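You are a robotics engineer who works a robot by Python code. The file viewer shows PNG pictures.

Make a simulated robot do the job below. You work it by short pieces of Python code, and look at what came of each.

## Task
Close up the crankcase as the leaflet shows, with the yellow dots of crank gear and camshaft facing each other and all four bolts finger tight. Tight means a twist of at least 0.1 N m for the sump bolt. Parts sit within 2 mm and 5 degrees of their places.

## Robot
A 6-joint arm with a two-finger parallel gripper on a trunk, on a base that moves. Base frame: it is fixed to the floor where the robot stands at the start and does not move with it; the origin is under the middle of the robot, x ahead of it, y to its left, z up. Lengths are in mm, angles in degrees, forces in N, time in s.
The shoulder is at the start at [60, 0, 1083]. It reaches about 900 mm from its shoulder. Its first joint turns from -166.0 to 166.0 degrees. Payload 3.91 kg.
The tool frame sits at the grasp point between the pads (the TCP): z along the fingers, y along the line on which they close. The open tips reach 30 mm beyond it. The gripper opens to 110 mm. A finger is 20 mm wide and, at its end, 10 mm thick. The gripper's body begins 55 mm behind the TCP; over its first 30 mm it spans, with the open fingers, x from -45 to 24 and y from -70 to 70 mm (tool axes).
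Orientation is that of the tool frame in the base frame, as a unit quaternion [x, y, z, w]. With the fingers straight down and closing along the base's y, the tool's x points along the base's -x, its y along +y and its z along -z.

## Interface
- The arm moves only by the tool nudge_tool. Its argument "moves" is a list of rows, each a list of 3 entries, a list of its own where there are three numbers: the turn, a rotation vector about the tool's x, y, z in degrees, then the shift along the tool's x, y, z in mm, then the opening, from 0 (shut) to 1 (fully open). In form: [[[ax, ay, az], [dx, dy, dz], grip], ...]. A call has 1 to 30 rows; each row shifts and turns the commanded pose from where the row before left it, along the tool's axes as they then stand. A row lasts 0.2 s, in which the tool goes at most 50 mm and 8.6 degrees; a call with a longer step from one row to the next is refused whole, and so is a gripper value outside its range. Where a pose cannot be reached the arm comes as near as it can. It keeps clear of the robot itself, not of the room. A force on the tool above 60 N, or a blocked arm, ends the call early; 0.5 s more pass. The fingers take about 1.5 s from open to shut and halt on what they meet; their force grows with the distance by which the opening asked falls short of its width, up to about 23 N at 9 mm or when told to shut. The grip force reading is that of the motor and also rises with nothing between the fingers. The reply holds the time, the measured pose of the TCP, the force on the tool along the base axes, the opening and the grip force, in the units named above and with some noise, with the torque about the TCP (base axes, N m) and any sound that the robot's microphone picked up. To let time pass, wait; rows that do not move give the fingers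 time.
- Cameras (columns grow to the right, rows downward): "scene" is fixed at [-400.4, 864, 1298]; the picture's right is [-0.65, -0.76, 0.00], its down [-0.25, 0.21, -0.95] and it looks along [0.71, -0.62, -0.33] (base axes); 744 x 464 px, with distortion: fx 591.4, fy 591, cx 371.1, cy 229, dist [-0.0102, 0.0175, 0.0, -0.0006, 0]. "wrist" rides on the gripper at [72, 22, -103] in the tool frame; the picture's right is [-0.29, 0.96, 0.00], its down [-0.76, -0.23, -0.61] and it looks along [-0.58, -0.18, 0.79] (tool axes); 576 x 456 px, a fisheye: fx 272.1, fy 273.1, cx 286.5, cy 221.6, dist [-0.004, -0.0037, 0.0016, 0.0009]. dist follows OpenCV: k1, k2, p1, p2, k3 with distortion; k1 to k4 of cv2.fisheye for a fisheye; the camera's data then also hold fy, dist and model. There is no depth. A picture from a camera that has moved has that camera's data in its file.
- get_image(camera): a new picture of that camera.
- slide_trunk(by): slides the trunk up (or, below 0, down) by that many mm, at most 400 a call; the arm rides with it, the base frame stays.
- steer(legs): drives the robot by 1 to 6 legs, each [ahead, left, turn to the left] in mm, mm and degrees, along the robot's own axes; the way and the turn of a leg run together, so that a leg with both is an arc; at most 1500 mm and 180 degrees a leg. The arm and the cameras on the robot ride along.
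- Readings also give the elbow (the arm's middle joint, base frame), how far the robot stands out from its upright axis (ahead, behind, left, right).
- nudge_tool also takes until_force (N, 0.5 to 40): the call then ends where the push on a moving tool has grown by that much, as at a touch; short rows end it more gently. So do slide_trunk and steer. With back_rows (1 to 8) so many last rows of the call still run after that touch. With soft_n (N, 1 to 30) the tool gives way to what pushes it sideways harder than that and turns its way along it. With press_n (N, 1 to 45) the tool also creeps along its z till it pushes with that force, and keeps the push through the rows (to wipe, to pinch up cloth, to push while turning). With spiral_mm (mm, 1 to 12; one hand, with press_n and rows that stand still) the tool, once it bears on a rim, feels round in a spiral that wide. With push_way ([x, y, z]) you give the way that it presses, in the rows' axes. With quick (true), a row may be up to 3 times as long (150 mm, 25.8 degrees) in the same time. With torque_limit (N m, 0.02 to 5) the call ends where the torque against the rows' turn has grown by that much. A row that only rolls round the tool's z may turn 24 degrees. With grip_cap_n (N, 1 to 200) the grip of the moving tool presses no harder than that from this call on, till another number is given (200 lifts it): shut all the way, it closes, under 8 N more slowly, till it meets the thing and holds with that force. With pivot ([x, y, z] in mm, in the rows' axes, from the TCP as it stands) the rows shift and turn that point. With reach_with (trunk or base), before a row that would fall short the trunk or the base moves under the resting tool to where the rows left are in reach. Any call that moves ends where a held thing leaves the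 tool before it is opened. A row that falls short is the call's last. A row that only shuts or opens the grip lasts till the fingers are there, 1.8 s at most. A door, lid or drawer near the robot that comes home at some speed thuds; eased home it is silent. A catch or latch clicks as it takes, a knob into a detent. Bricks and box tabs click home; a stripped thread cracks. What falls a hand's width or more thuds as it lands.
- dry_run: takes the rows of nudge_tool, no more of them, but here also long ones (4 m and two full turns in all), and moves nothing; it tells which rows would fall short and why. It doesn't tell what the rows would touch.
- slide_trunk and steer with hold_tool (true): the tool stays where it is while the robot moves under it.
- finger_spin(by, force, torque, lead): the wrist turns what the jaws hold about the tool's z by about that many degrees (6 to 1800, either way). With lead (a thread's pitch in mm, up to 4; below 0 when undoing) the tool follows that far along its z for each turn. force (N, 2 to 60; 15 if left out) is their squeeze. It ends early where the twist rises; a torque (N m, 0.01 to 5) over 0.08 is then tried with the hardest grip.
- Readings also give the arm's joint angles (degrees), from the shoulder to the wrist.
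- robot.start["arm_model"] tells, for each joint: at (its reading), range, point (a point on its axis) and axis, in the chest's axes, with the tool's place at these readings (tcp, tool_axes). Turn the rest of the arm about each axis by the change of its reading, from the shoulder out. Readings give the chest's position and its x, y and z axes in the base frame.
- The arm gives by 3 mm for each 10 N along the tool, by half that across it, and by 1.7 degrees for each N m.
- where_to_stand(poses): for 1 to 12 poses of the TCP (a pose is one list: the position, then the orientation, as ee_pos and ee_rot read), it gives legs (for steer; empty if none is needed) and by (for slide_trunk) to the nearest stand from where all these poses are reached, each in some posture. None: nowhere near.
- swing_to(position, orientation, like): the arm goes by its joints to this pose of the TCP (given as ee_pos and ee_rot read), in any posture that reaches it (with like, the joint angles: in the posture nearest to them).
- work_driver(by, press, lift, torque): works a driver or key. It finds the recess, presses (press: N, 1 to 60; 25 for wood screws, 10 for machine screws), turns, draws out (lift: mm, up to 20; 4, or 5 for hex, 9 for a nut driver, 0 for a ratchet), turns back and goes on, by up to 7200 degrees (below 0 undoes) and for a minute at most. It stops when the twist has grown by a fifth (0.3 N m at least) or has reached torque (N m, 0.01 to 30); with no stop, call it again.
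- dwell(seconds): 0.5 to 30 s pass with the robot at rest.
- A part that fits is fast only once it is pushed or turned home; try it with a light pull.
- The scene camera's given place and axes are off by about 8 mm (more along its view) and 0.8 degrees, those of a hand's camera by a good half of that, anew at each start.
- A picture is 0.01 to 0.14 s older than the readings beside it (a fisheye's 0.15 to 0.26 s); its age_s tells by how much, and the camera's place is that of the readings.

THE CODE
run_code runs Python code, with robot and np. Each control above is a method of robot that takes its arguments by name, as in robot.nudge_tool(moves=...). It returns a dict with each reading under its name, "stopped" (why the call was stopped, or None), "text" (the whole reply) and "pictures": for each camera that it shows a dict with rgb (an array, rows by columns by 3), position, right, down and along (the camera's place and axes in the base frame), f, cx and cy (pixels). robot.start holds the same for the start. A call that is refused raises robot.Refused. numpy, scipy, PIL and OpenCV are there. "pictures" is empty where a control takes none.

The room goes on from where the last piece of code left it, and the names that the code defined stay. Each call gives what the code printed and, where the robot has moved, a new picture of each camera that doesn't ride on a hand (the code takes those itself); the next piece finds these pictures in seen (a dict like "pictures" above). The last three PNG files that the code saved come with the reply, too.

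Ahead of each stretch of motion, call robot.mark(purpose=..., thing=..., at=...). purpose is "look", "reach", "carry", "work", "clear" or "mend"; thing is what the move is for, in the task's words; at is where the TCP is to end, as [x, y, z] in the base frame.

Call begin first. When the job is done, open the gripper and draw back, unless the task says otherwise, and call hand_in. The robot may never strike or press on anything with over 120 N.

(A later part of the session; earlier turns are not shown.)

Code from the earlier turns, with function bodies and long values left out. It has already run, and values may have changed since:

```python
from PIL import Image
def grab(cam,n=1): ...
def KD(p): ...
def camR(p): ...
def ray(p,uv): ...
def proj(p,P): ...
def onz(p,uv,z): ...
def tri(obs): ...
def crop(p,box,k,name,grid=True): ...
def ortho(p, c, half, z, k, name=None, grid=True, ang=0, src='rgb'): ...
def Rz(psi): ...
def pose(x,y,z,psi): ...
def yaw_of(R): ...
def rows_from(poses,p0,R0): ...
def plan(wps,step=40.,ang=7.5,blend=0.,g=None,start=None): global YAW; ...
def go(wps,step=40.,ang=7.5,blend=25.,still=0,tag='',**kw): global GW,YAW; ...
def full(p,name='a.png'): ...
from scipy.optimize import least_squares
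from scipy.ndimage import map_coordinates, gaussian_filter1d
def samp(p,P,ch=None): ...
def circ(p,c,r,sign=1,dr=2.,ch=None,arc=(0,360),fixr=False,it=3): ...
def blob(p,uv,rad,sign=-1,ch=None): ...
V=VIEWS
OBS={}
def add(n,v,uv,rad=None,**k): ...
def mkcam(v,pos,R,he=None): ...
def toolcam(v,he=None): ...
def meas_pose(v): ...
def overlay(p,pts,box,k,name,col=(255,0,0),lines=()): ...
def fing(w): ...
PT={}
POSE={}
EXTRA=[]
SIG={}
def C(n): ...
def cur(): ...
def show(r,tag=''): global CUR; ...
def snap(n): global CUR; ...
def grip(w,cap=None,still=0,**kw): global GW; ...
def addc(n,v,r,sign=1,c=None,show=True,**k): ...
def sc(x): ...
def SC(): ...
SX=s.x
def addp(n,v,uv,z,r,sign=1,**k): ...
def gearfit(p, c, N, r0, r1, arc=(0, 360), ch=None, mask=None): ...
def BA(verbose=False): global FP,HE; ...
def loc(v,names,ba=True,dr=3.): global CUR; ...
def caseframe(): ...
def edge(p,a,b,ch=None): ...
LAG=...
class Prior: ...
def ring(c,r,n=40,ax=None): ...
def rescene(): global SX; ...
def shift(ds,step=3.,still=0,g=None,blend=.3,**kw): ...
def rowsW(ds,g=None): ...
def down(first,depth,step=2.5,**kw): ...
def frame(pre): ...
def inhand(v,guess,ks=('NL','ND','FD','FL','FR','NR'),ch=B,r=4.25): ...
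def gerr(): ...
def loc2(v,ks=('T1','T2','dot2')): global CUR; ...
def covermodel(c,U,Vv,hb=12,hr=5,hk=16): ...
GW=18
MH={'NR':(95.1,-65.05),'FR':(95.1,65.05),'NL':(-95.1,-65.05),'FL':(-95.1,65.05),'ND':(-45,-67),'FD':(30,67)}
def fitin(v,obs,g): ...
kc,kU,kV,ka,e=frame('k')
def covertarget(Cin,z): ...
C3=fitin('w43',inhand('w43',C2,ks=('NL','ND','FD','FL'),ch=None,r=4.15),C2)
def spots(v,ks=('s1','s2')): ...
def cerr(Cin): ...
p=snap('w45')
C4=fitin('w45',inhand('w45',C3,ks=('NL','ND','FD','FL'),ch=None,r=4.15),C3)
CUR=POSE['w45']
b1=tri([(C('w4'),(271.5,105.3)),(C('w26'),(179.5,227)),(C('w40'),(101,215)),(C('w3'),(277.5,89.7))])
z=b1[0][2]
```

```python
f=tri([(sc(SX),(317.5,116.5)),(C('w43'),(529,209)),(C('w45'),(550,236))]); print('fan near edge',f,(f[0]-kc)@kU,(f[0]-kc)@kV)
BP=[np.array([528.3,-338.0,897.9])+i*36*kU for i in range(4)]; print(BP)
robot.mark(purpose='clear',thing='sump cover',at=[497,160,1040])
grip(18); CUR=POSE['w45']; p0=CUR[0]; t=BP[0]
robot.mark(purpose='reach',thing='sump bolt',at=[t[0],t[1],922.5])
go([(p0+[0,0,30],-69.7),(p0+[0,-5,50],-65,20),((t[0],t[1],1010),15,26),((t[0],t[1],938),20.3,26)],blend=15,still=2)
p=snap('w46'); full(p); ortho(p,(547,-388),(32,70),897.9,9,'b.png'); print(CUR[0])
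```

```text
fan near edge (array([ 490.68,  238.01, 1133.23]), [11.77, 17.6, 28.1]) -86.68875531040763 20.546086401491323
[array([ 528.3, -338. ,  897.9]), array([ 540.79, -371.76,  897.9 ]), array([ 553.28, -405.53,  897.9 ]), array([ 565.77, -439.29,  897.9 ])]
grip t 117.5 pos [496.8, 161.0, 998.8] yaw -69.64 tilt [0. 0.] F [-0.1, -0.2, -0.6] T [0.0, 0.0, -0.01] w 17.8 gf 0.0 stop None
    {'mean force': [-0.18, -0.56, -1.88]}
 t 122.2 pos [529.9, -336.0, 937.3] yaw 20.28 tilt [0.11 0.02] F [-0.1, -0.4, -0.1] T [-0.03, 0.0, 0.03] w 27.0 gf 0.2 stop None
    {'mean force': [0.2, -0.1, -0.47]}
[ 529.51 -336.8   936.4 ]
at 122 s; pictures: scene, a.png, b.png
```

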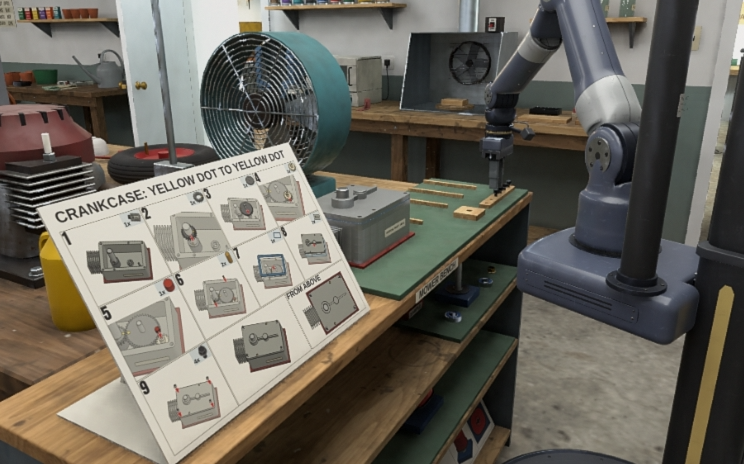

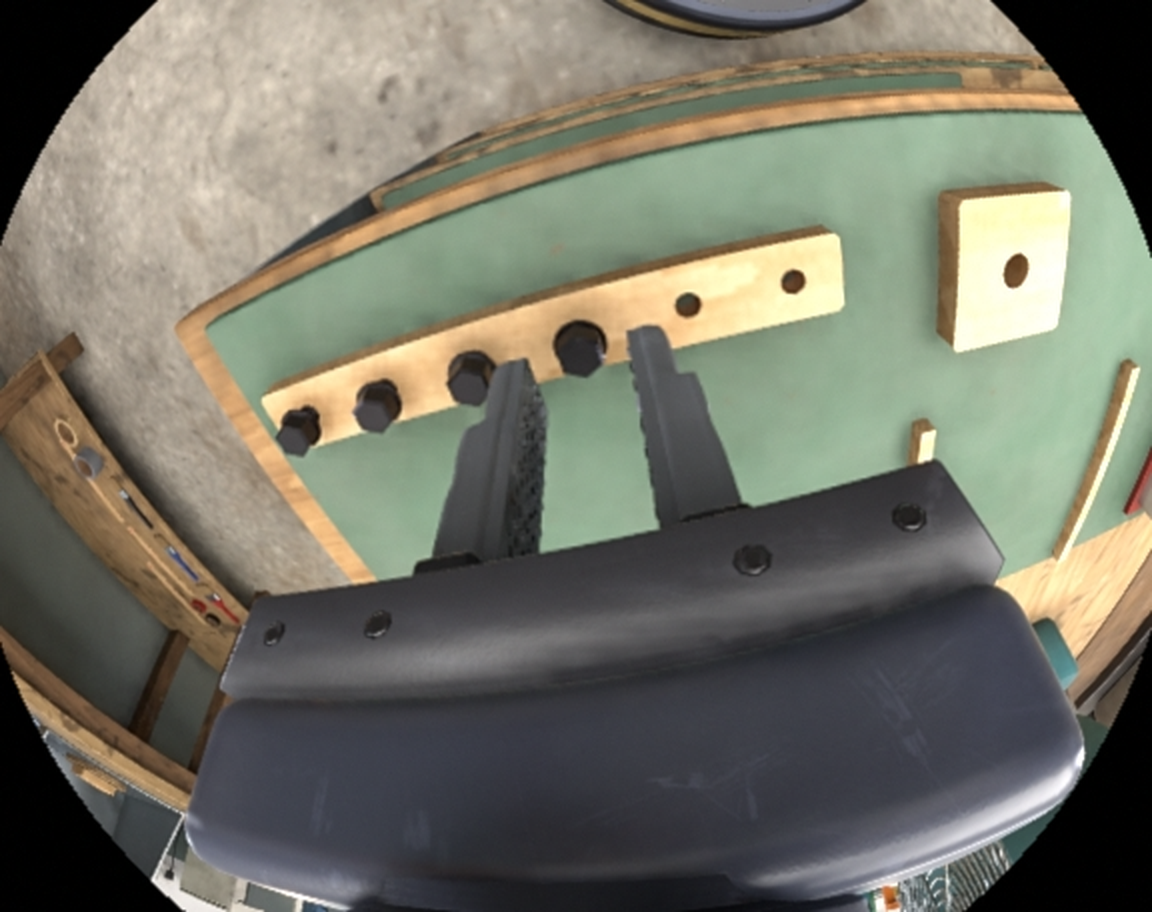

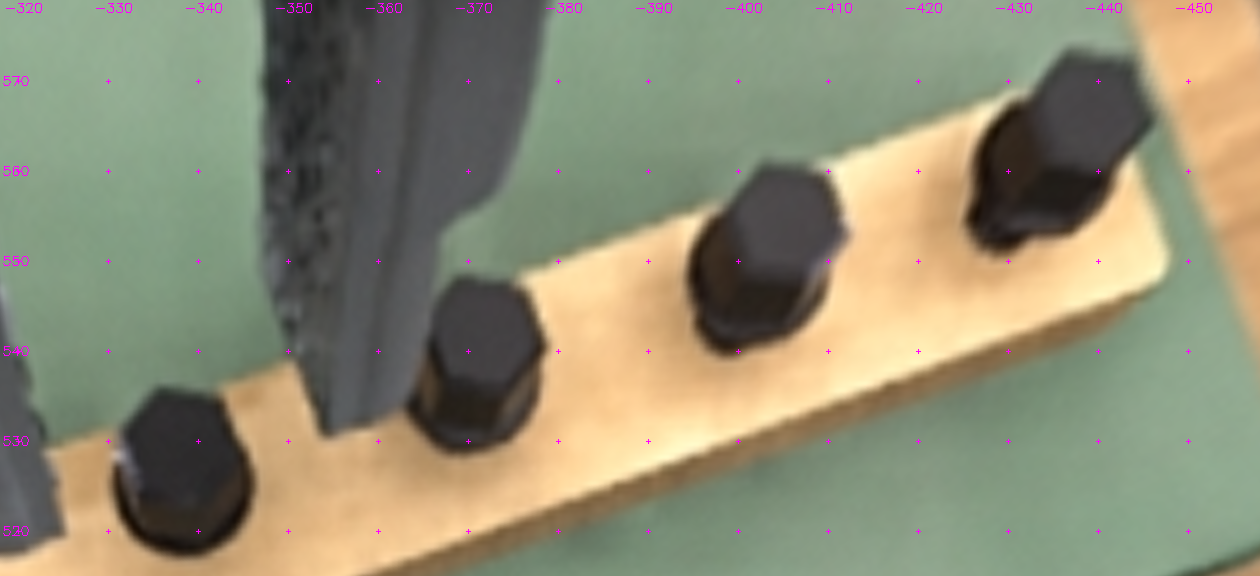

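```python
def hexfit(p,c,ang,af=6.5,it=3,dr=2.5,free=False):
    c=np.array(c,float); view=c[:2]-p['position'][:2]; view/=np.linalg.norm(view)
    for k in range(it):
        A=[];b=[]
        for j in range(6):
            a=np.radians(ang+30+60*j); n=np.array([np.cos(a),np.sin(a),0]); tt=np.array([-n[1],n[0],0])
            if n[:2]@view<.12: continue
            rs=np.linspace(af-dr,af+dr,81); P=c+rs[None,:,None]*n+np.linspace(-2,2,7)[:,None,None]*tt
            G=gaussian_filter1d(samp(p,P).mean(0),3,order=1,mode='nearest'); A.append(n[:2]); b.append(rs[G.argmax()]-af)
        d=np.linalg.lstsq(np.array(A),np.array(b),rcond=None)[0]; c[:2]+=d; dr=1.2
    return c,np.array(b)-np.array(A)@d
for i in range(4): PT['b%d'%i]=np.array([528.3,-338.0,897.9])+i*35.7*kU; SIG['b%d'%i]=.35
def addb(v,idx):
    for i in idx:
        k='b%d'%i; c,e=hexfit(C(v),PT[k],20.3); OBS[(k,v)]=proj(C(v),c)[0]; print(k,v,c[:2]-PT[k][:2],e)
addb('w4',range(4));addb('w26',range(3));addb('w25',range(3));addb('w40',range(3));addb('w46',range(4))
addp('r1','w46',(396.3,140.3),881,4.1);addp('r2','w46',(343.7,152),881,4.1);addp('r1','w40',(68.3,134.7),881,4.1);addp('r2','w40',(88.7,171.5),881,4.1)
LAG['w46']=(0,0,-1,0); BA(); CUR=POSE['w46']; print([PT[k] for k in ('b0','b1','b2','b3','r1','r2')])
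for dz in (8,9,10): print(dz,circ(C('w46'),PT['b0']-[0,0,dz],8.5,1,arc=(115,250),dr=1.5),circ(C('w4'),PT['b0']-[0,0,dz],8.5,1,arc=(60,250),dr=1.5))
# fan: fit front ring
fo=[(sc(SX),[(317.5,116.5),(200.3,105),(222,43),(255,32.5),(295,55),(312,148),(215,150)]),(C('w43'),[(529,203),(550,187.5),(515.5,245),(517,280),(535,325)]),(C('w45'),[(560,219),(541,255),(541,285),(549,310)])]
def ff(x):
    n=np.array([np.cos(x[4]),np.sin(x[4]),0]); out=[]
    for p,uv in fo:
        d=ray(p,uv); t=((x[:3]-p['position'])@n)/(d@n); a=np.linspace(0,2*np.pi,2000)
        Q=proj(p,x[:3]+x[3]*(np.outer(np.cos(a),[-n[1],n[0],0])+np.outer(np.sin(a),[0,0,1]))); out+=[np.linalg.norm(Q-u,axis=1).min() for u in uv]
    return np.r_[out]
s=least_squares(ff,[850,140,1090,175,np.radians(-70)],diff_step=1e-3); x=s.x; n=np.array([np.cos(x[4]),np.sin(x[4]),0]); e=x[:3]-x[3]*np.array([-n[1],n[0],0]); print(x,np.degrees(x[4]),s.fun,'near edge',e,(e-kc)@kU,(e-kc)@kV)
```

```text
b0 w4 [-0.15  0.21] [ 0.24  0.24 -0.24]
b1 w4 [-0.54 -0.25] [-0.03  0.03 -0.03]
b2 w4 [-0.14  0.06] [-0.19  0.19 -0.19]
b3 w4 [-0.46 -0.42] [-0.13  0.13 -0.13]
b0 w26 [-0.26 -0.06] [-0.07 -0.07  0.07]
b1 w26 [ 0.02 -0.43] [0. 0.]
b2 w26 [ 0.3  -0.86] [0. 0.]
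b0 w25 [-0.78  0.08] [0. 0. 0.]
b1 w25 [-0.88 -0.16] [0. 0.]
b2 w25 [-0.81 -0.7 ] [ 0. -0.]
b0 w40 [-0.6   0.18] [-0.07  0.07 -0.07]
b1 w40 [-0.51  0.03] [-0.07  0.07 -0.07]
b2 w40 [-0.61 -0.12] [-0.32  0.32 -0.32]
b0 w46 [ 0.8  -0.03] [-0.07 -0.07  0.07]
b1 w46 [ 0.73 -0.22] [ 0.03  0.03 -0.03]
b2 w46 [ 0.82 -0.34] [-0.03 -0.03  0.03]
b3 w46 [ 1.05 -0.75] [0. 0.]
r1 w46 [ 504.19 -270.39  881.  ] d [ 0.14 -0.04] r 4.28 e 0.06
r2 w46 [ 516.61 -304.28  881.  ] d [ 0.08 -0.08] r 4.25 e 0.07
r1 w40 [ 502.85 -270.37  881.  ] d [-0.3  -0.35] r 4.23 e 0.07
r2 w40 [ 515.43 -303.97  881.  ] d [-0.33 -0.07] r 4.28 e 0.07
HE [ 2.61 -3.38 -1.17  0.16  0.27 -0.18 -0.51  0.02  1.05] 0.9035335317002793 sd [0.17 0.12 0.58 0.04 0.03 0.03] cost 218.4 410
  w46 [-0.86  0.16 -0.25  0.01  0.01 -0.01] n 6 rms 0.12 []
  pose [ 528.65 -336.64  936.15] yaw 20.28 tilt [0.12 0.08]
[array([ 528.05, -337.85,  897.94]), array([ 540.21, -371.57,  898.07]), array([ 552.76, -405.  ,  898.13]), array([ 564.65, -438.23,  898.74]), array([ 503.15, -270.43,  881.25]), array([ 515.59, -304.14,  881.05])]
8 (array([ 527.75, -337.81,  889.94]), np.float64(8.133020058895209), 0.04960569401140891) (array([ 527.74, -338.16,  889.94]), np.float64(8.394207544549145), 0.05020845353890291)
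9 (array([ 528.25, -337.76,  888.94]), np.float64(8.180406555778271), 0.04960574026083364) (array([ 527.93, -338.26,  888.94]), np.float64(8.469723446658444), 0.04975377667192138)
10 (array([ 528.77, -337.71,  887.94]), np.float64(8.244046372204465), 0.04599991424552652) (array([ 528.12, -338.35,  887.94]), np.float64(8.54077240155272), 0.048616106893310196)
[ 874.77  154.21 1109.2   180.6    -1.23] -70.34045848584292 [0.12 0.64 0.08 0.28 0.33 0.82 0.3  0.42 0.63 1.03 3.83 0.64 0.79 1.92 0.09 5.89] near edge [ 704.69   93.45 1109.2 ] 123.13360815958747 171.12016192267373
at 122 s; pictures: none, as the robot has not moved
```

```python
def tobolt(i):
    global GW
    d=PT['b%d'%i]+[0,0,24.6]-CUR[1].apply([0,-.4,0])-CUR[0]; GW=23
    show(robot.nudge_tool(moves=rowsW([(d[0],d[1],d[2]*.55),(0,0,d[2]*.45),(0,0,0),(0,0,0)])))
tobolt(0)
p=snap('w47'); addb('w47',[0,2,3]); addc('r1','w47',4.2); BA(); CUR=POSE['w47']; print('bolt in tool',CUR[1].inv().apply(PT['b0']-CUR[0])); crop(p,(230,140,350,240),8,'a.png')
```

```text
t 123.1 pos [527.3, -336.8, 922.6] yaw 20.28 tilt [0. 0.] F [0.4, 0.2, 0.2] T [0.0, 0.0, -0.03] w 22.8 gf 0.0 stop None
    {'mean force': [-0.22, 0.07, -0.21]}
b0 w47 [-0.78 -1.08] [-0.11 -0.11  0.11]
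b2 w47 [-0.66 -1.13] [-0.07 -0.07  0.07]
b3 w47 [-0.46 -1.04] [0. 0.]
r1 w47 [ 502.33 -271.55  881.25] d [-0.81 -1.12] r 4.34 e 0.06
HE [ 2.6  -3.37 -1.17  0.17  0.26 -0.17 -0.51  0.02  1.05] 0.9033015183891279 sd [0.17 0.12 0.58 0.04 0.03 0.03] cost 223.4 418
  w47 [ 0.57  0.86  0.04  0.02 -0.   -0.01] n 4 rms 0.10 []
  pose [ 527.8  -336.45  922.13] yaw 20.29 tilt [0.04 0.06]
bolt in tool [ 0.36 -1.54 24.34]
at 123 s; pictures: scene, a.png
```

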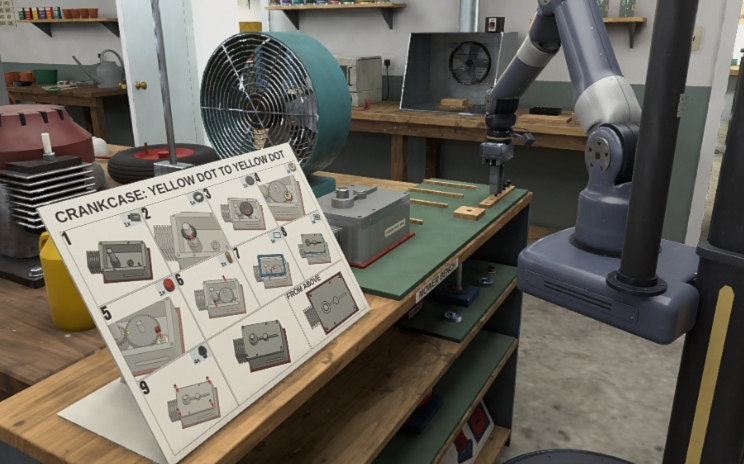

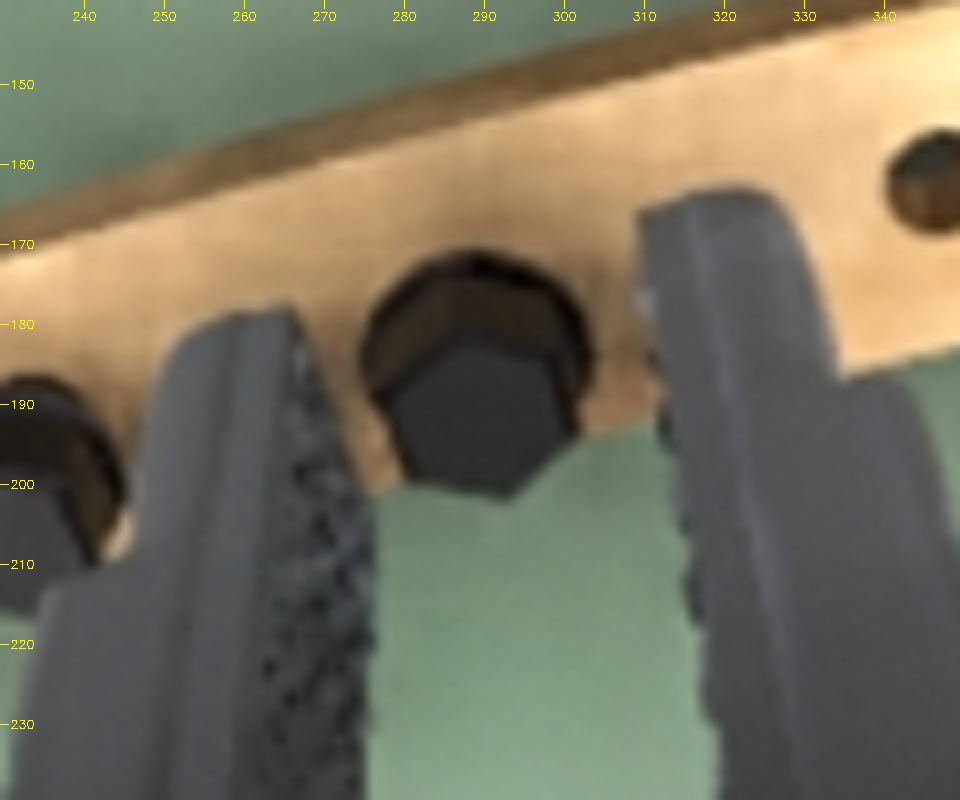

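```python
def gripbolt(b):
    global GW
    GW=0
    show(robot.nudge_tool(moves=[[[0,0,0],[float(b[0]),float(b[1]+.4),float(b[2]-24.4)],19/110],[[0,0,0],[0,0,0],0]]))
def carrybolt(h,yaw=20.3,zc=1045):
    t=PT[h]-Rz(yaw).apply([0,-.4,0]); p0,R0=cur()
    robot.mark(purpose='carry',thing='sump bolt',at=[float(t[0]),float(t[1]),1008])
    go([(p0+[0,0,18],R0),((p0[0],p0[1],zc),20.3),((t[0],t[1],zc),yaw),((t[0],t[1],1024),yaw)],blend=40,still=2)
def boltin(v,h,name='a.png'):
    tc=toolcam(V[v]); c,e=hexfit(tc,(0,-.4,24.4),0,dr=2); f=circ(tc,(c[0],-.4,33),8.25,1,arc=(-35,45),dr=1.5,fixr=True); print('head',c,e,'flange',f)
    off=np.array([f[0][0],-.4,51]); err=CUR[0]+CUR[1].apply(off)-PT[h]; print('tip err',err)
    hc=CUR[1].inv().apply(PT[h]-CUR[0])
    Image.fromarray(np.hstack([overlay(tc,[],(262,145,322,215),12,None,lines=l) for l in ([],[ring(off,3.9),ring((off[0],-.4,33),8.25),ring(hc,4.35)])])).save(name)
    return err
gripbolt(CUR[1].inv().apply(PT['b0']-CUR[0]))
carrybolt('hNR')
p=snap('w48'); full(p,'b.png')
```

```text
t 123.8 pos [528.2, -338.2, 923.5] yaw 20.39 tilt [0. 0.] F [0.9, 0.6, 1.0] T [0.06, 0.02, -0.01] w 11.9 gf 23.1 stop None
 t 127.7 pos [474.7, 38.0, 1024.4] yaw 20.39 tilt [0. 0.] F [0.0, 0.1, -0.4] T [-0.03, 0.04, 0.0] w 11.9 gf 23.7 stop None
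    {'mean force': [-0.26, 0.21, -0.47]}
at 128 s; pictures: scene, b.png
```

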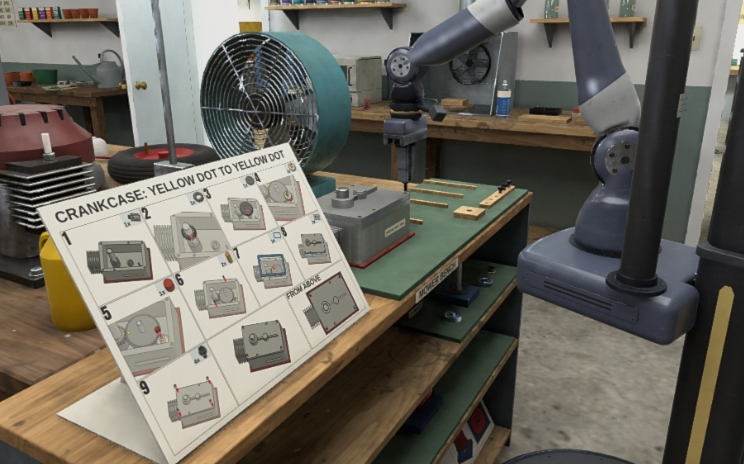

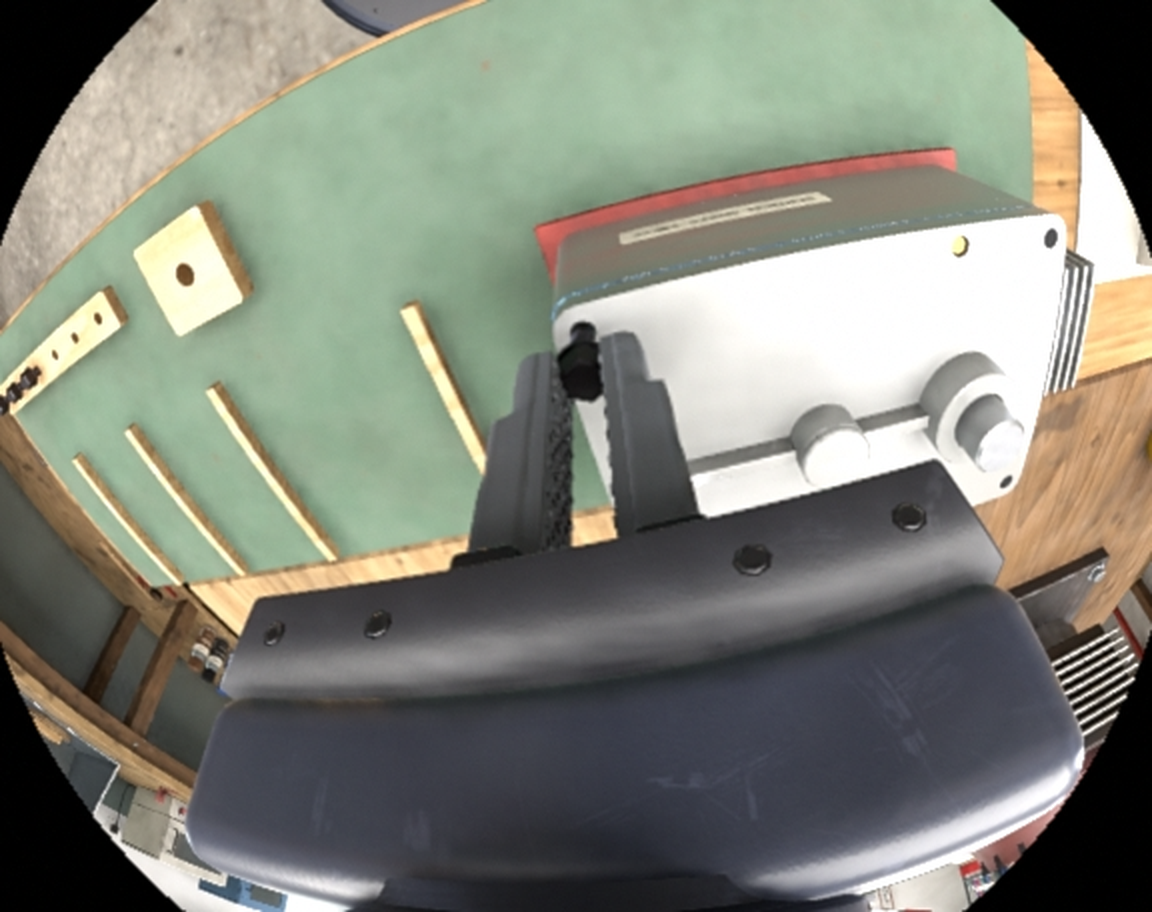

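```python
HOFF={k:PT['h'+k]-PT['k'+k] for k in MH}
EXTRA.append(lambda D,he,ps:np.concatenate([(D['h'+k]-D['k'+k]-HOFF[k])/.2 for k in MH if 'h'+k in D]+[[0.]]))
for k in ('NL','FL'): addc('h'+k,'w45',4.35)
for k in ('NR','FR'): OBS[('h'+k,'w45')]=proj(C('w45'),PT['h'+k])[0]   # hidden there; fixed by the cover's rigid pattern
def loch(v,ks,tgt=None,yaw=20.3):
    global CUR
    for k in ks: addc('h'+k,v,4.35,dr=3,fixr=True)
    if tgt: addc('h'+tgt,v,4.35,dr=2.5,arc=(yaw+163-75,yaw+163+80),fixr=True)
    BA(); CUR=POSE[v]
LAG['w48']=(0,0,-1,0); loch('w48',('NL','FL'),'NR'); err=boltin('w48','hNR')
overlay(SC(),[CUR[0]+CUR[1].apply([0,-.4,z]) for z in (33,51)]+[PT['hNR']],(385,170,425,200),22,'b.png')
```

```text
hNL w45 [407.2  215.95 967.69] d [-0.02 -0.04] r 4.33 e 0.06
hFL w45 [529.21 261.25 967.73] d [ 0.02 -0.  ] r 4.36 e 0.01
hNL w48 [408.18 216.83 967.69] d [0.96 0.83] r 4.35 e 0.21
hFL w48 [530.15 262.15 967.73] d [0.96 0.9 ] r 4.35 e 0.18
hNR w48 [474.82  37.98 967.39] d [1.44 0.3 ] r 4.35 e 0.08
HE [ 2.63 -3.36 -1.2   0.16  0.27 -0.17 -0.51  0.02  1.06] 0.9252315122241429 sd [0.17 0.11 0.58 0.04 0.03 0.03] cost 229.5 431
  w48 [-0.87 -0.23 -0.64  0.03  0.01 -0.03] n 3 rms 0.12 []
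  pose [ 473.43   37.77 1023.71] yaw 20.28 tilt [0.03 0.07]
head [ 1.05  0.19 24.4 ] [-0.04  0.04 -0.04] flange (array([ 0.5 , -0.11, 33.  ]), 8.25, 0.10181679390126863)
tip err [-0.36 -0.44  5.2 ]
at 128 s; pictures: a.png, b.png
```

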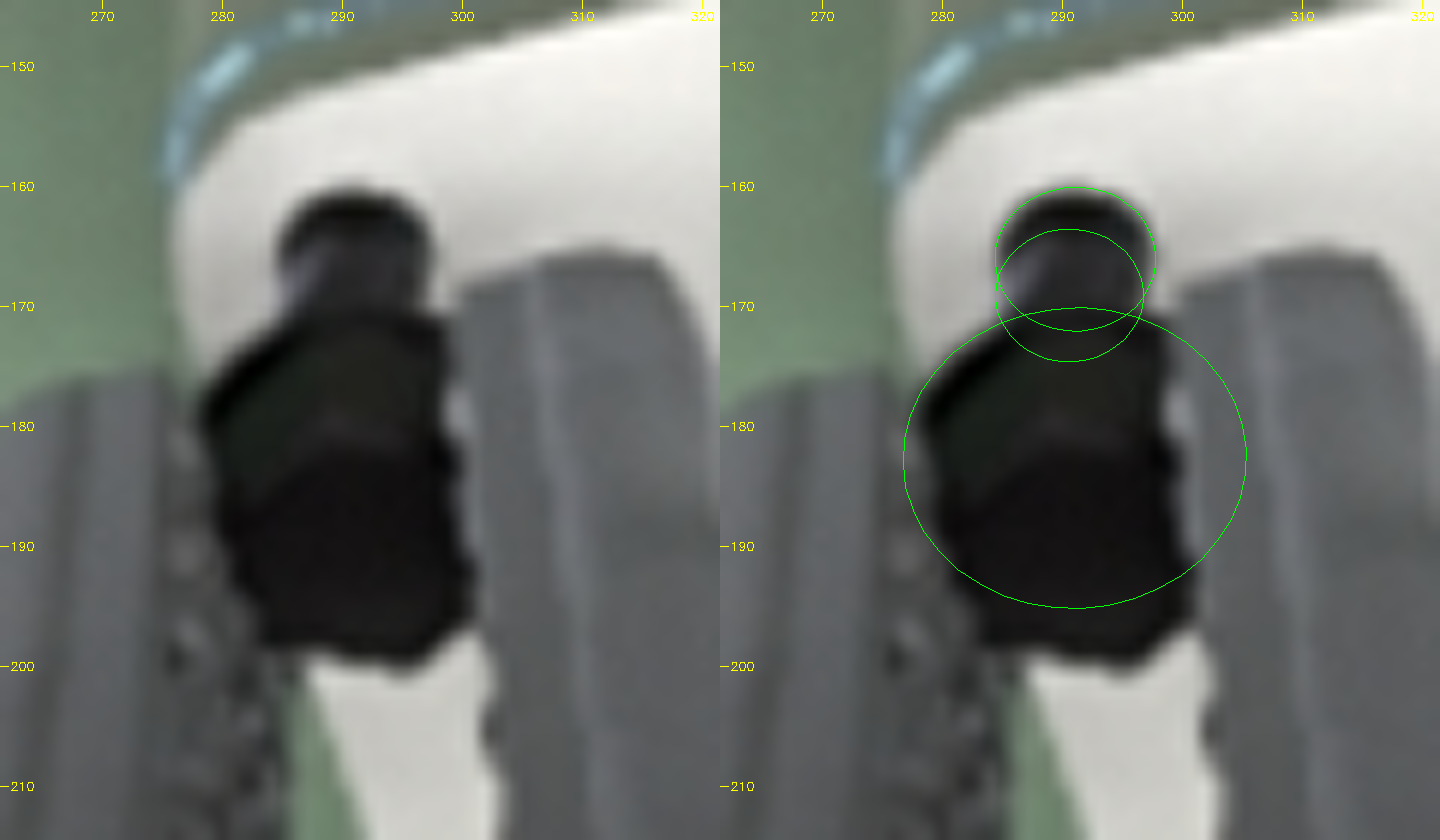

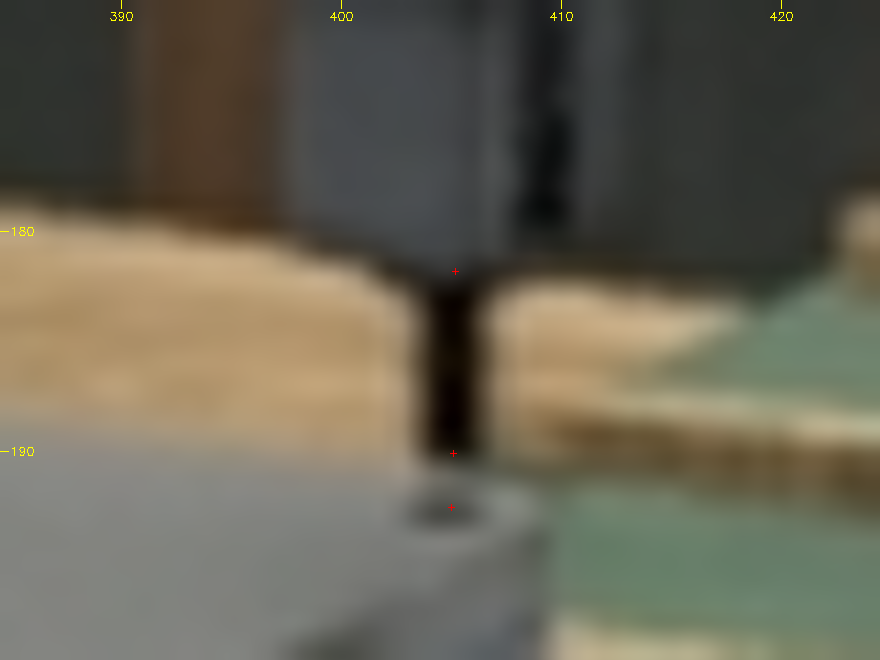

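```python
r=down((.3,.3,-2),22,step=3,until_force=4)
p=snap('w49'); loch('w49',('NL','FL')); err=boltin('w49','hNR')
```

```text
t 129.0 pos [474.7, 37.5, 1021.1] yaw 20.15 tilt [0. 0.] F [0.0, 0.2, -0.7] T [-0.01, 0.03, 0.02] w 11.9 gf 23.4 stop stopped in row 4: the force on the tool changed by as much as was asked; the commanded pose now lies on the row's line, as far along as the tool got
    {'stopped in row 4': "the force on the tool changed by as much as was asked; the commanded pose now lies on the row's line, as far along as the tool got"}
hNL w49 [407.65 216.98 967.79] d [0.37 1.03] r 4.35 e 0.21
hFL w49 [530.   261.99 967.73] d [0.83 0.72] r 4.35 e 0.19
HE [ 2.63 -3.36 -1.21  0.16  0.27 -0.17 -0.51  0.02  1.06] 0.9317281966724152 sd [0.17 0.11 0.58 0.04 0.03 0.03] cost 231.3 435
  w49 [-0.25 -0.15 -0.4  -0.02 -0.01  0.03] n 2 rms 0.09 []
  pose [ 474.59   36.9  1019.85] yaw 20.22 tilt [0.05 0.  ]
head [ 1.03  0.2  24.4 ] [-0.09  0.09 -0.09] flange (array([ 0.47, -0.15, 33.  ]), 8.25, 0.07526797261958951)
tip err [ 0.84 -1.37  1.3 ]
at 129 s; pictures: scene, a.png
```

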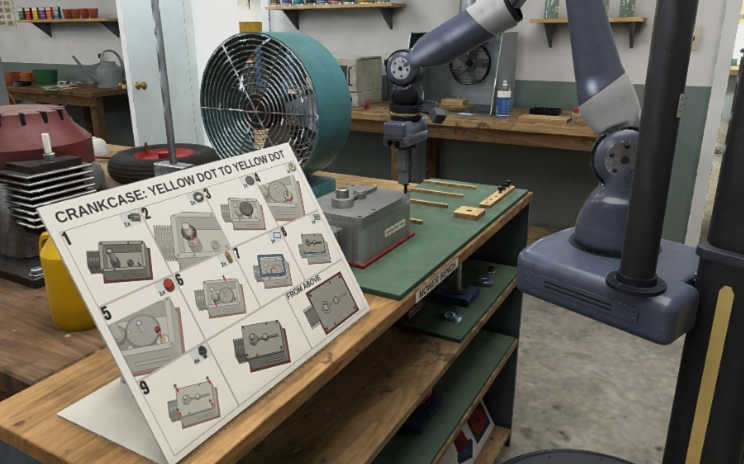

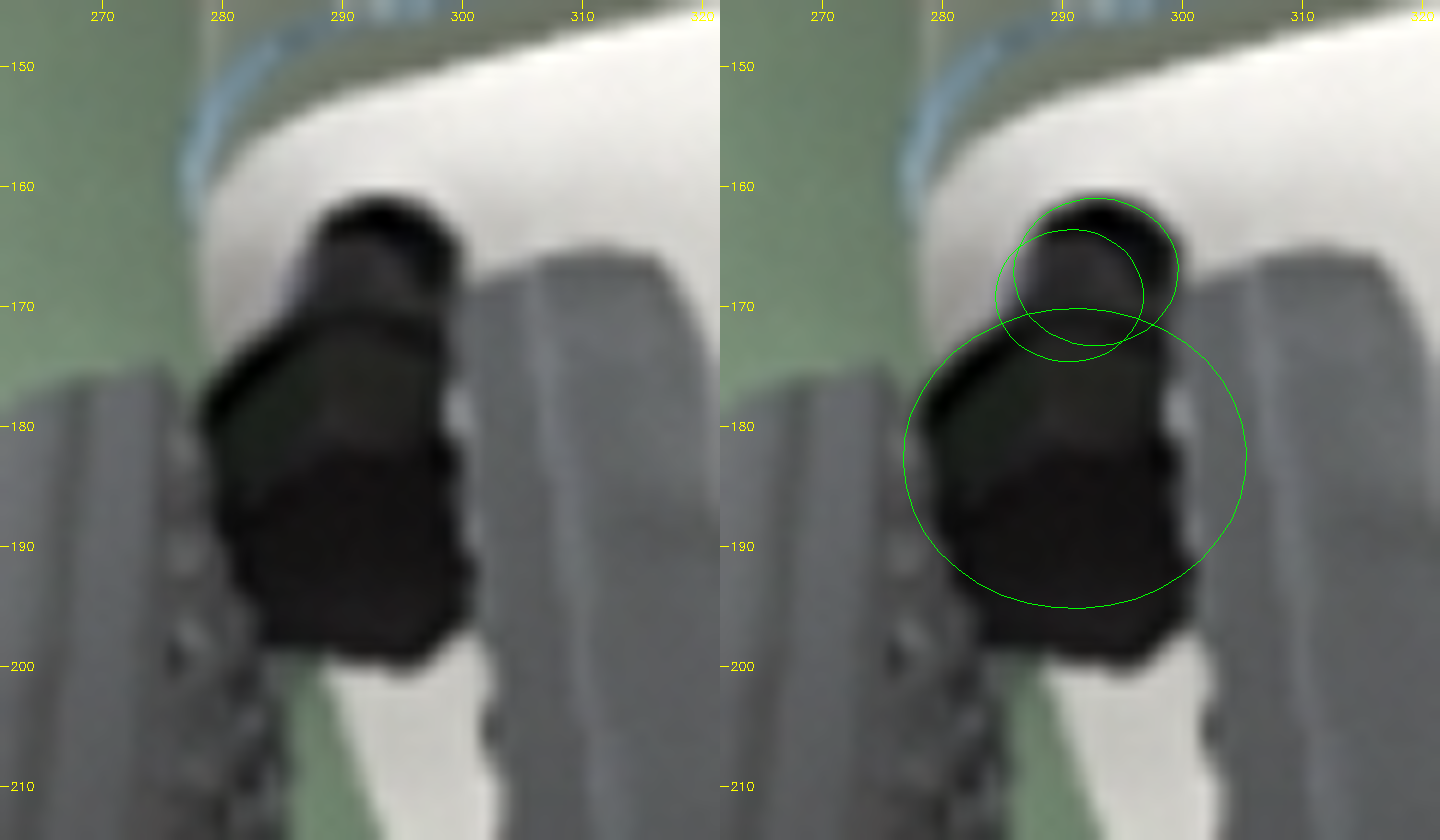

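```python
r=down((-.8,1.35,0),18,step=2.5,until_force=4)
p=snap('w50'); loch('w50',('NL','FL')); err=boltin('w50','hNR')
```

```text
t 131.2 pos [473.4, 37.8, 1007.6] yaw 20.15 tilt [-0.02  0.11] F [0.7, -0.3, -0.6] T [0.03, 0.01, 0.01] w 11.9 gf 23.1 stop stopped in row 8: the force on the tool changed by as much as was asked; the commanded pose now lies on the row's line, as far along as the tool got
    {'stopped in row 8': "the force on the tool changed by as much as was asked; the commanded pose now lies on the row's line, as far along as the tool got"}
hNL w50 [406.85 215.57 967.88] d [-0.45 -0.41] r 4.35 e 0.24
hFL w50 [528.81 261.4  967.75] d [-0.39  0.13] r 4.35 e 0.25
HE [ 2.63 -3.36 -1.21  0.17  0.27 -0.17 -0.51  0.02  1.06] 0.9264666047778104 sd [0.17 0.11 0.58 0.04 0.03 0.03] cost 232.5 439
  w50 [ 0.31  0.09  0.07 -0.    0.02 -0.03] n 2 rms 0.09 []
  pose [ 473.57   37.59 1007.  ] yaw 20.20 tilt [-0.    0.04]
head [ 1.1   0.23 24.4 ] [-0.06  0.06 -0.06] flange (array([ 0.66,  0.29, 33.  ]), 8.25, 0.09715178044780526)
tip err [ -0.4   -0.7  -11.53]
at 131 s; pictures: scene, a.png
```

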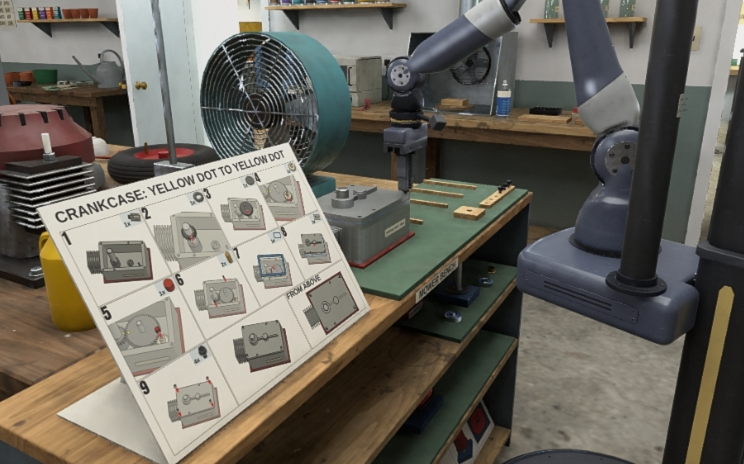

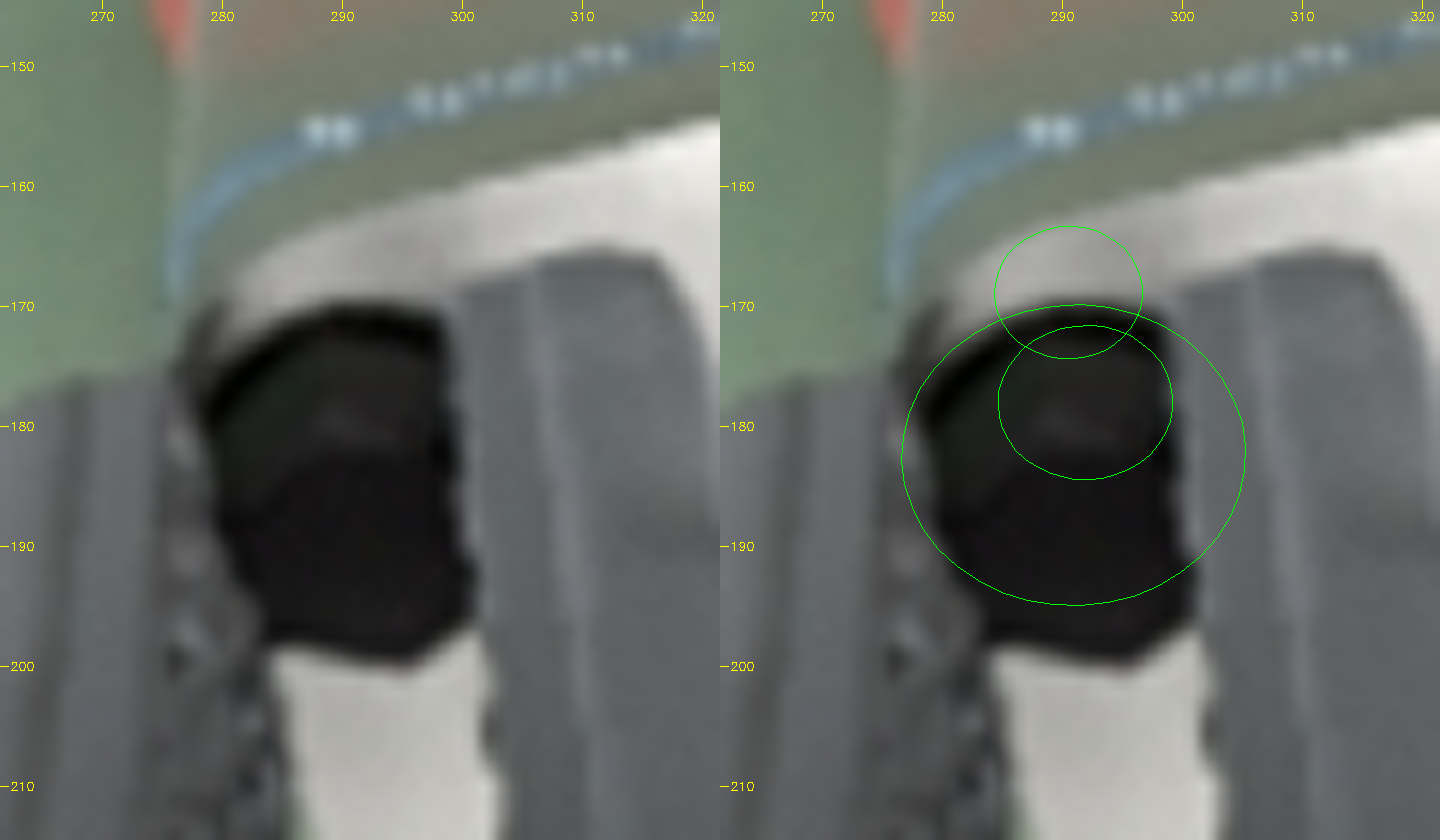

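```python
robot.mark(purpose='work',thing='sump bolt',at=[473.5,37.7,1002])
r=robot.finger_spin(by=720,lead=1.25,torque=0.18); print(r['text']); show(r)
p=snap('w51'); full(p); crop(p,(240,140,340,230),9,'b.png')
```

```text
t: 160.0
ee_pos: [473.5, 38.9, 1005.6]
ee_rot: [-0.172, 0.985, -0.002, 0.002]
wrist_force: [0.7, -0.4, 0.0]
mean force: [0.3, -0.05, -0.41]
torque: [0.01, 0.02, 0.0]
gripper_width: 20.1
finger_force: 0.0
joint angles: [-27.3, 28.8, 0.0, 93.5, -0.2, 57.5, 7.6]
elbow: [232.2, -83.7, 1415.9]
trunk travel left (down, up): [-523.0, 67.0]
robot x, y, heading: [40.4, -154.4, -0.2]
stands out: [487.0, 296.0, 296.0, 296.0]
chest position: [41.1, -152.6, 1083.4]
chest axes: [[1.0, -0.0011, -0.0006], [0.0011, 1.0, -0.0009], [0.0006, 0.0009, 1.0]]
fingers rolled: 720.0
strokes: 6
 t 160.0 pos [473.5, 38.9, 1005.6] yaw 19.81 tilt [ 0.27 -0.19] F [0.7, -0.4, 0.0] T [0.01, 0.02, 0.0] w 20.1 gf 0.0 stop None
    {'mean force': [0.3, -0.05, -0.41], 'fingers rolled': 720.0, 'strokes': 6}
at 160 s; pictures: scene, a.png, b.png
```

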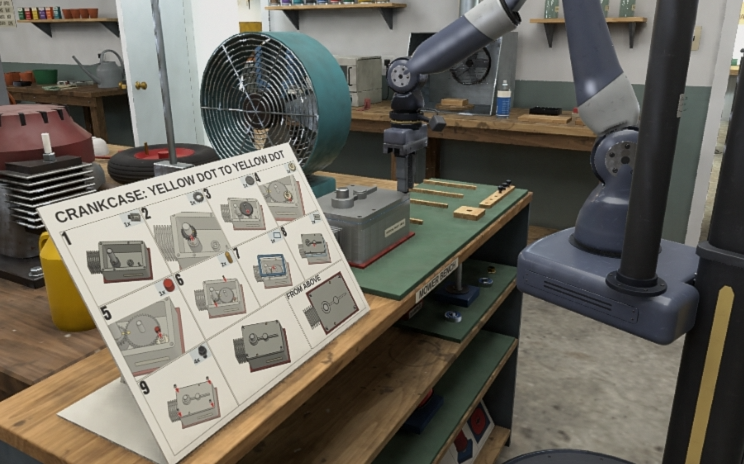

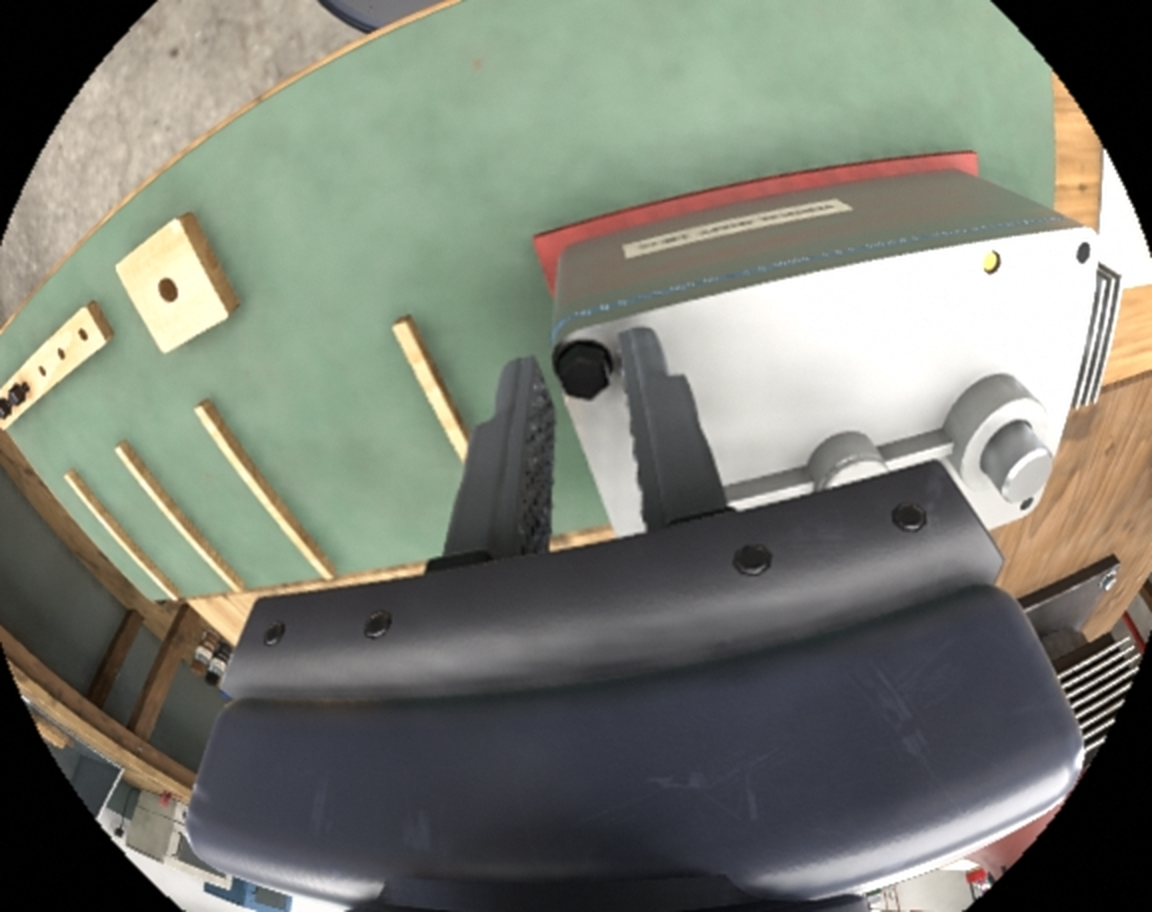

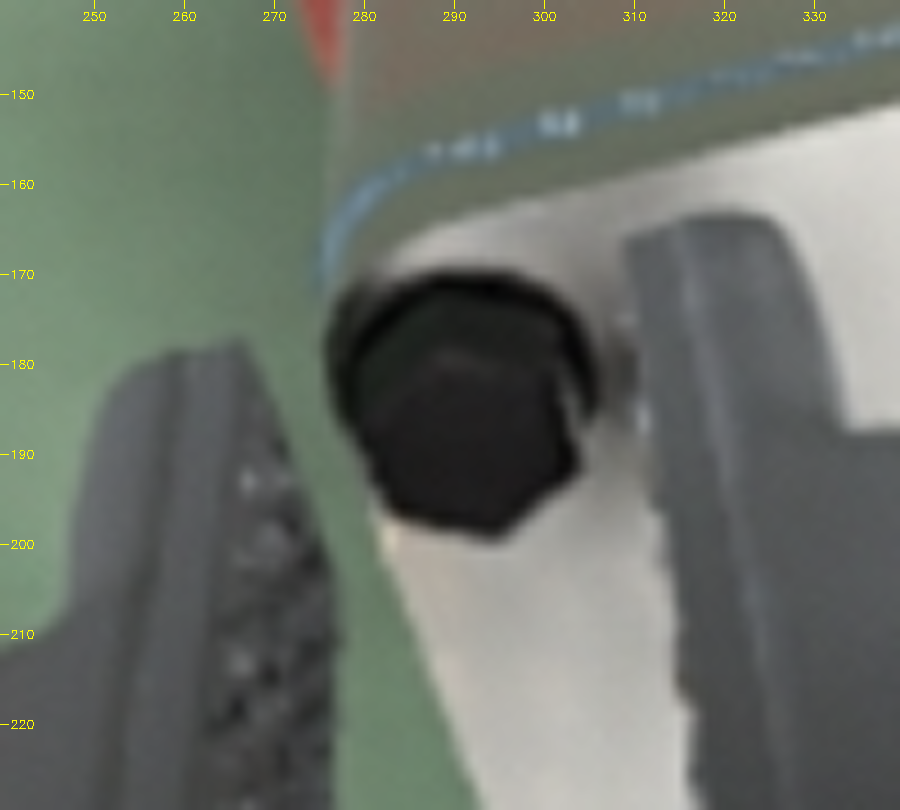

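```python
def headz(v,h,ang=20.3,z0=980):
    p=C(v); c,e=hexfit(p,np.r_[PT[h][:2],z0],ang); d=c-p['position']; t=((PT[h]-p['position'])[:2]@d[:2])/(d[:2]@d[:2]); X=p['position']+t*d
    print(v,'head top above cover %.2f'%(X[2]-PT[h][2]),'lateral',X[:2]-PT[h][:2],'in tool',p['tool'][1].inv().apply(X-p['tool'][0])); return X
loch('w51',('NL','FL')); headz('w50','hNR',z0=982); headz('w51','hNR')
r=robot.finger_spin(by=1440,lead=1.25,torque=0.18); show(r); print(r['text'][-300:])
p=snap('w52'); crop(p,(240,140,340,230),9,'b.png'); loch('w52',('NL','FL')); crop(SC(),(380,165,430,210),16,'a.png')
```

```text
hNL w51 [407.44 216.38 967.83] d [0.17 0.41] r 4.35 e 0.20
hFL w51 [529.   261.73 967.77] d [-0.18  0.45] r 4.35 e 0.25
HE [ 2.63 -3.36 -1.21  0.16  0.27 -0.17 -0.51  0.02  1.06] 0.9282756059911551 sd [0.17 0.11 0.58 0.04 0.03 0.03] cost 234.4 443
  w51 [-0.09 -0.46  0.05  0.   -0.   -0.01] n 2 rms 0.13 []
  pose [ 473.38   38.08 1005.5 ] yaw 19.80 tilt [ 0.29 -0.15]
w50 head top above cover 13.39 lateral [ 0.01 -0.13] in tool [ 0.11 -0.02 26.06]
w51 head top above cover 10.87 lateral [ 0.01 -0.1 ] in tool [ 0.13 -0.33 27.1 ]
 t 195.3 pos [472.3, 38.5, 1003.9] yaw 5.04 tilt [ 0.58 -0.2 ] F [0.2, -0.4, 0.1] T [0.0, -0.01, 0.0] w 20.9 gf 0.0 stop the twist at the wrist rose to the torque asked for
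    {'mean force': [-0.37, 0.16, -0.26], 'fingers rolled': 731.0, 'strokes': 7}
robot x, y, heading: [40.4, -154.4, -0.2]
stands out: [486.0, 296.0, 296.0, 296.0]
chest position: [41.1, -152.6, 1083.4]
chest axes: [[1.0, -0.0011, -0.0006], [0.0011, 1.0, -0.0009], [0.0006, 0.0009, 1.0]]
fingers rolled: 731.0
strokes: 7
stopped: the twist at the wrist rose to the torque asked for
hNL w52 [406.55 216.29 967.86] d [-0.76  0.32] r 4.35 e 0.11
hFL w52 [528.13 261.19 967.79] d [-1.01 -0.08] r 4.35 e 0.19
HE [ 2.62 -3.37 -1.18  0.16  0.27 -0.17 -0.51  0.03  1.06] 0.916301186966986 sd [0.17 0.11 0.58 0.04 0.03 0.03] cost 236.8 447
  w52 [ 0.61 -0.3   0.07  0.01 -0.03 -0.02] n 2 rms 0.09 []
  pose [ 473.07   38.03 1003.37] yaw 5.00 tilt [ 0.55 -0.21]
at 195 s; pictures: scene, b.png, a.png
```

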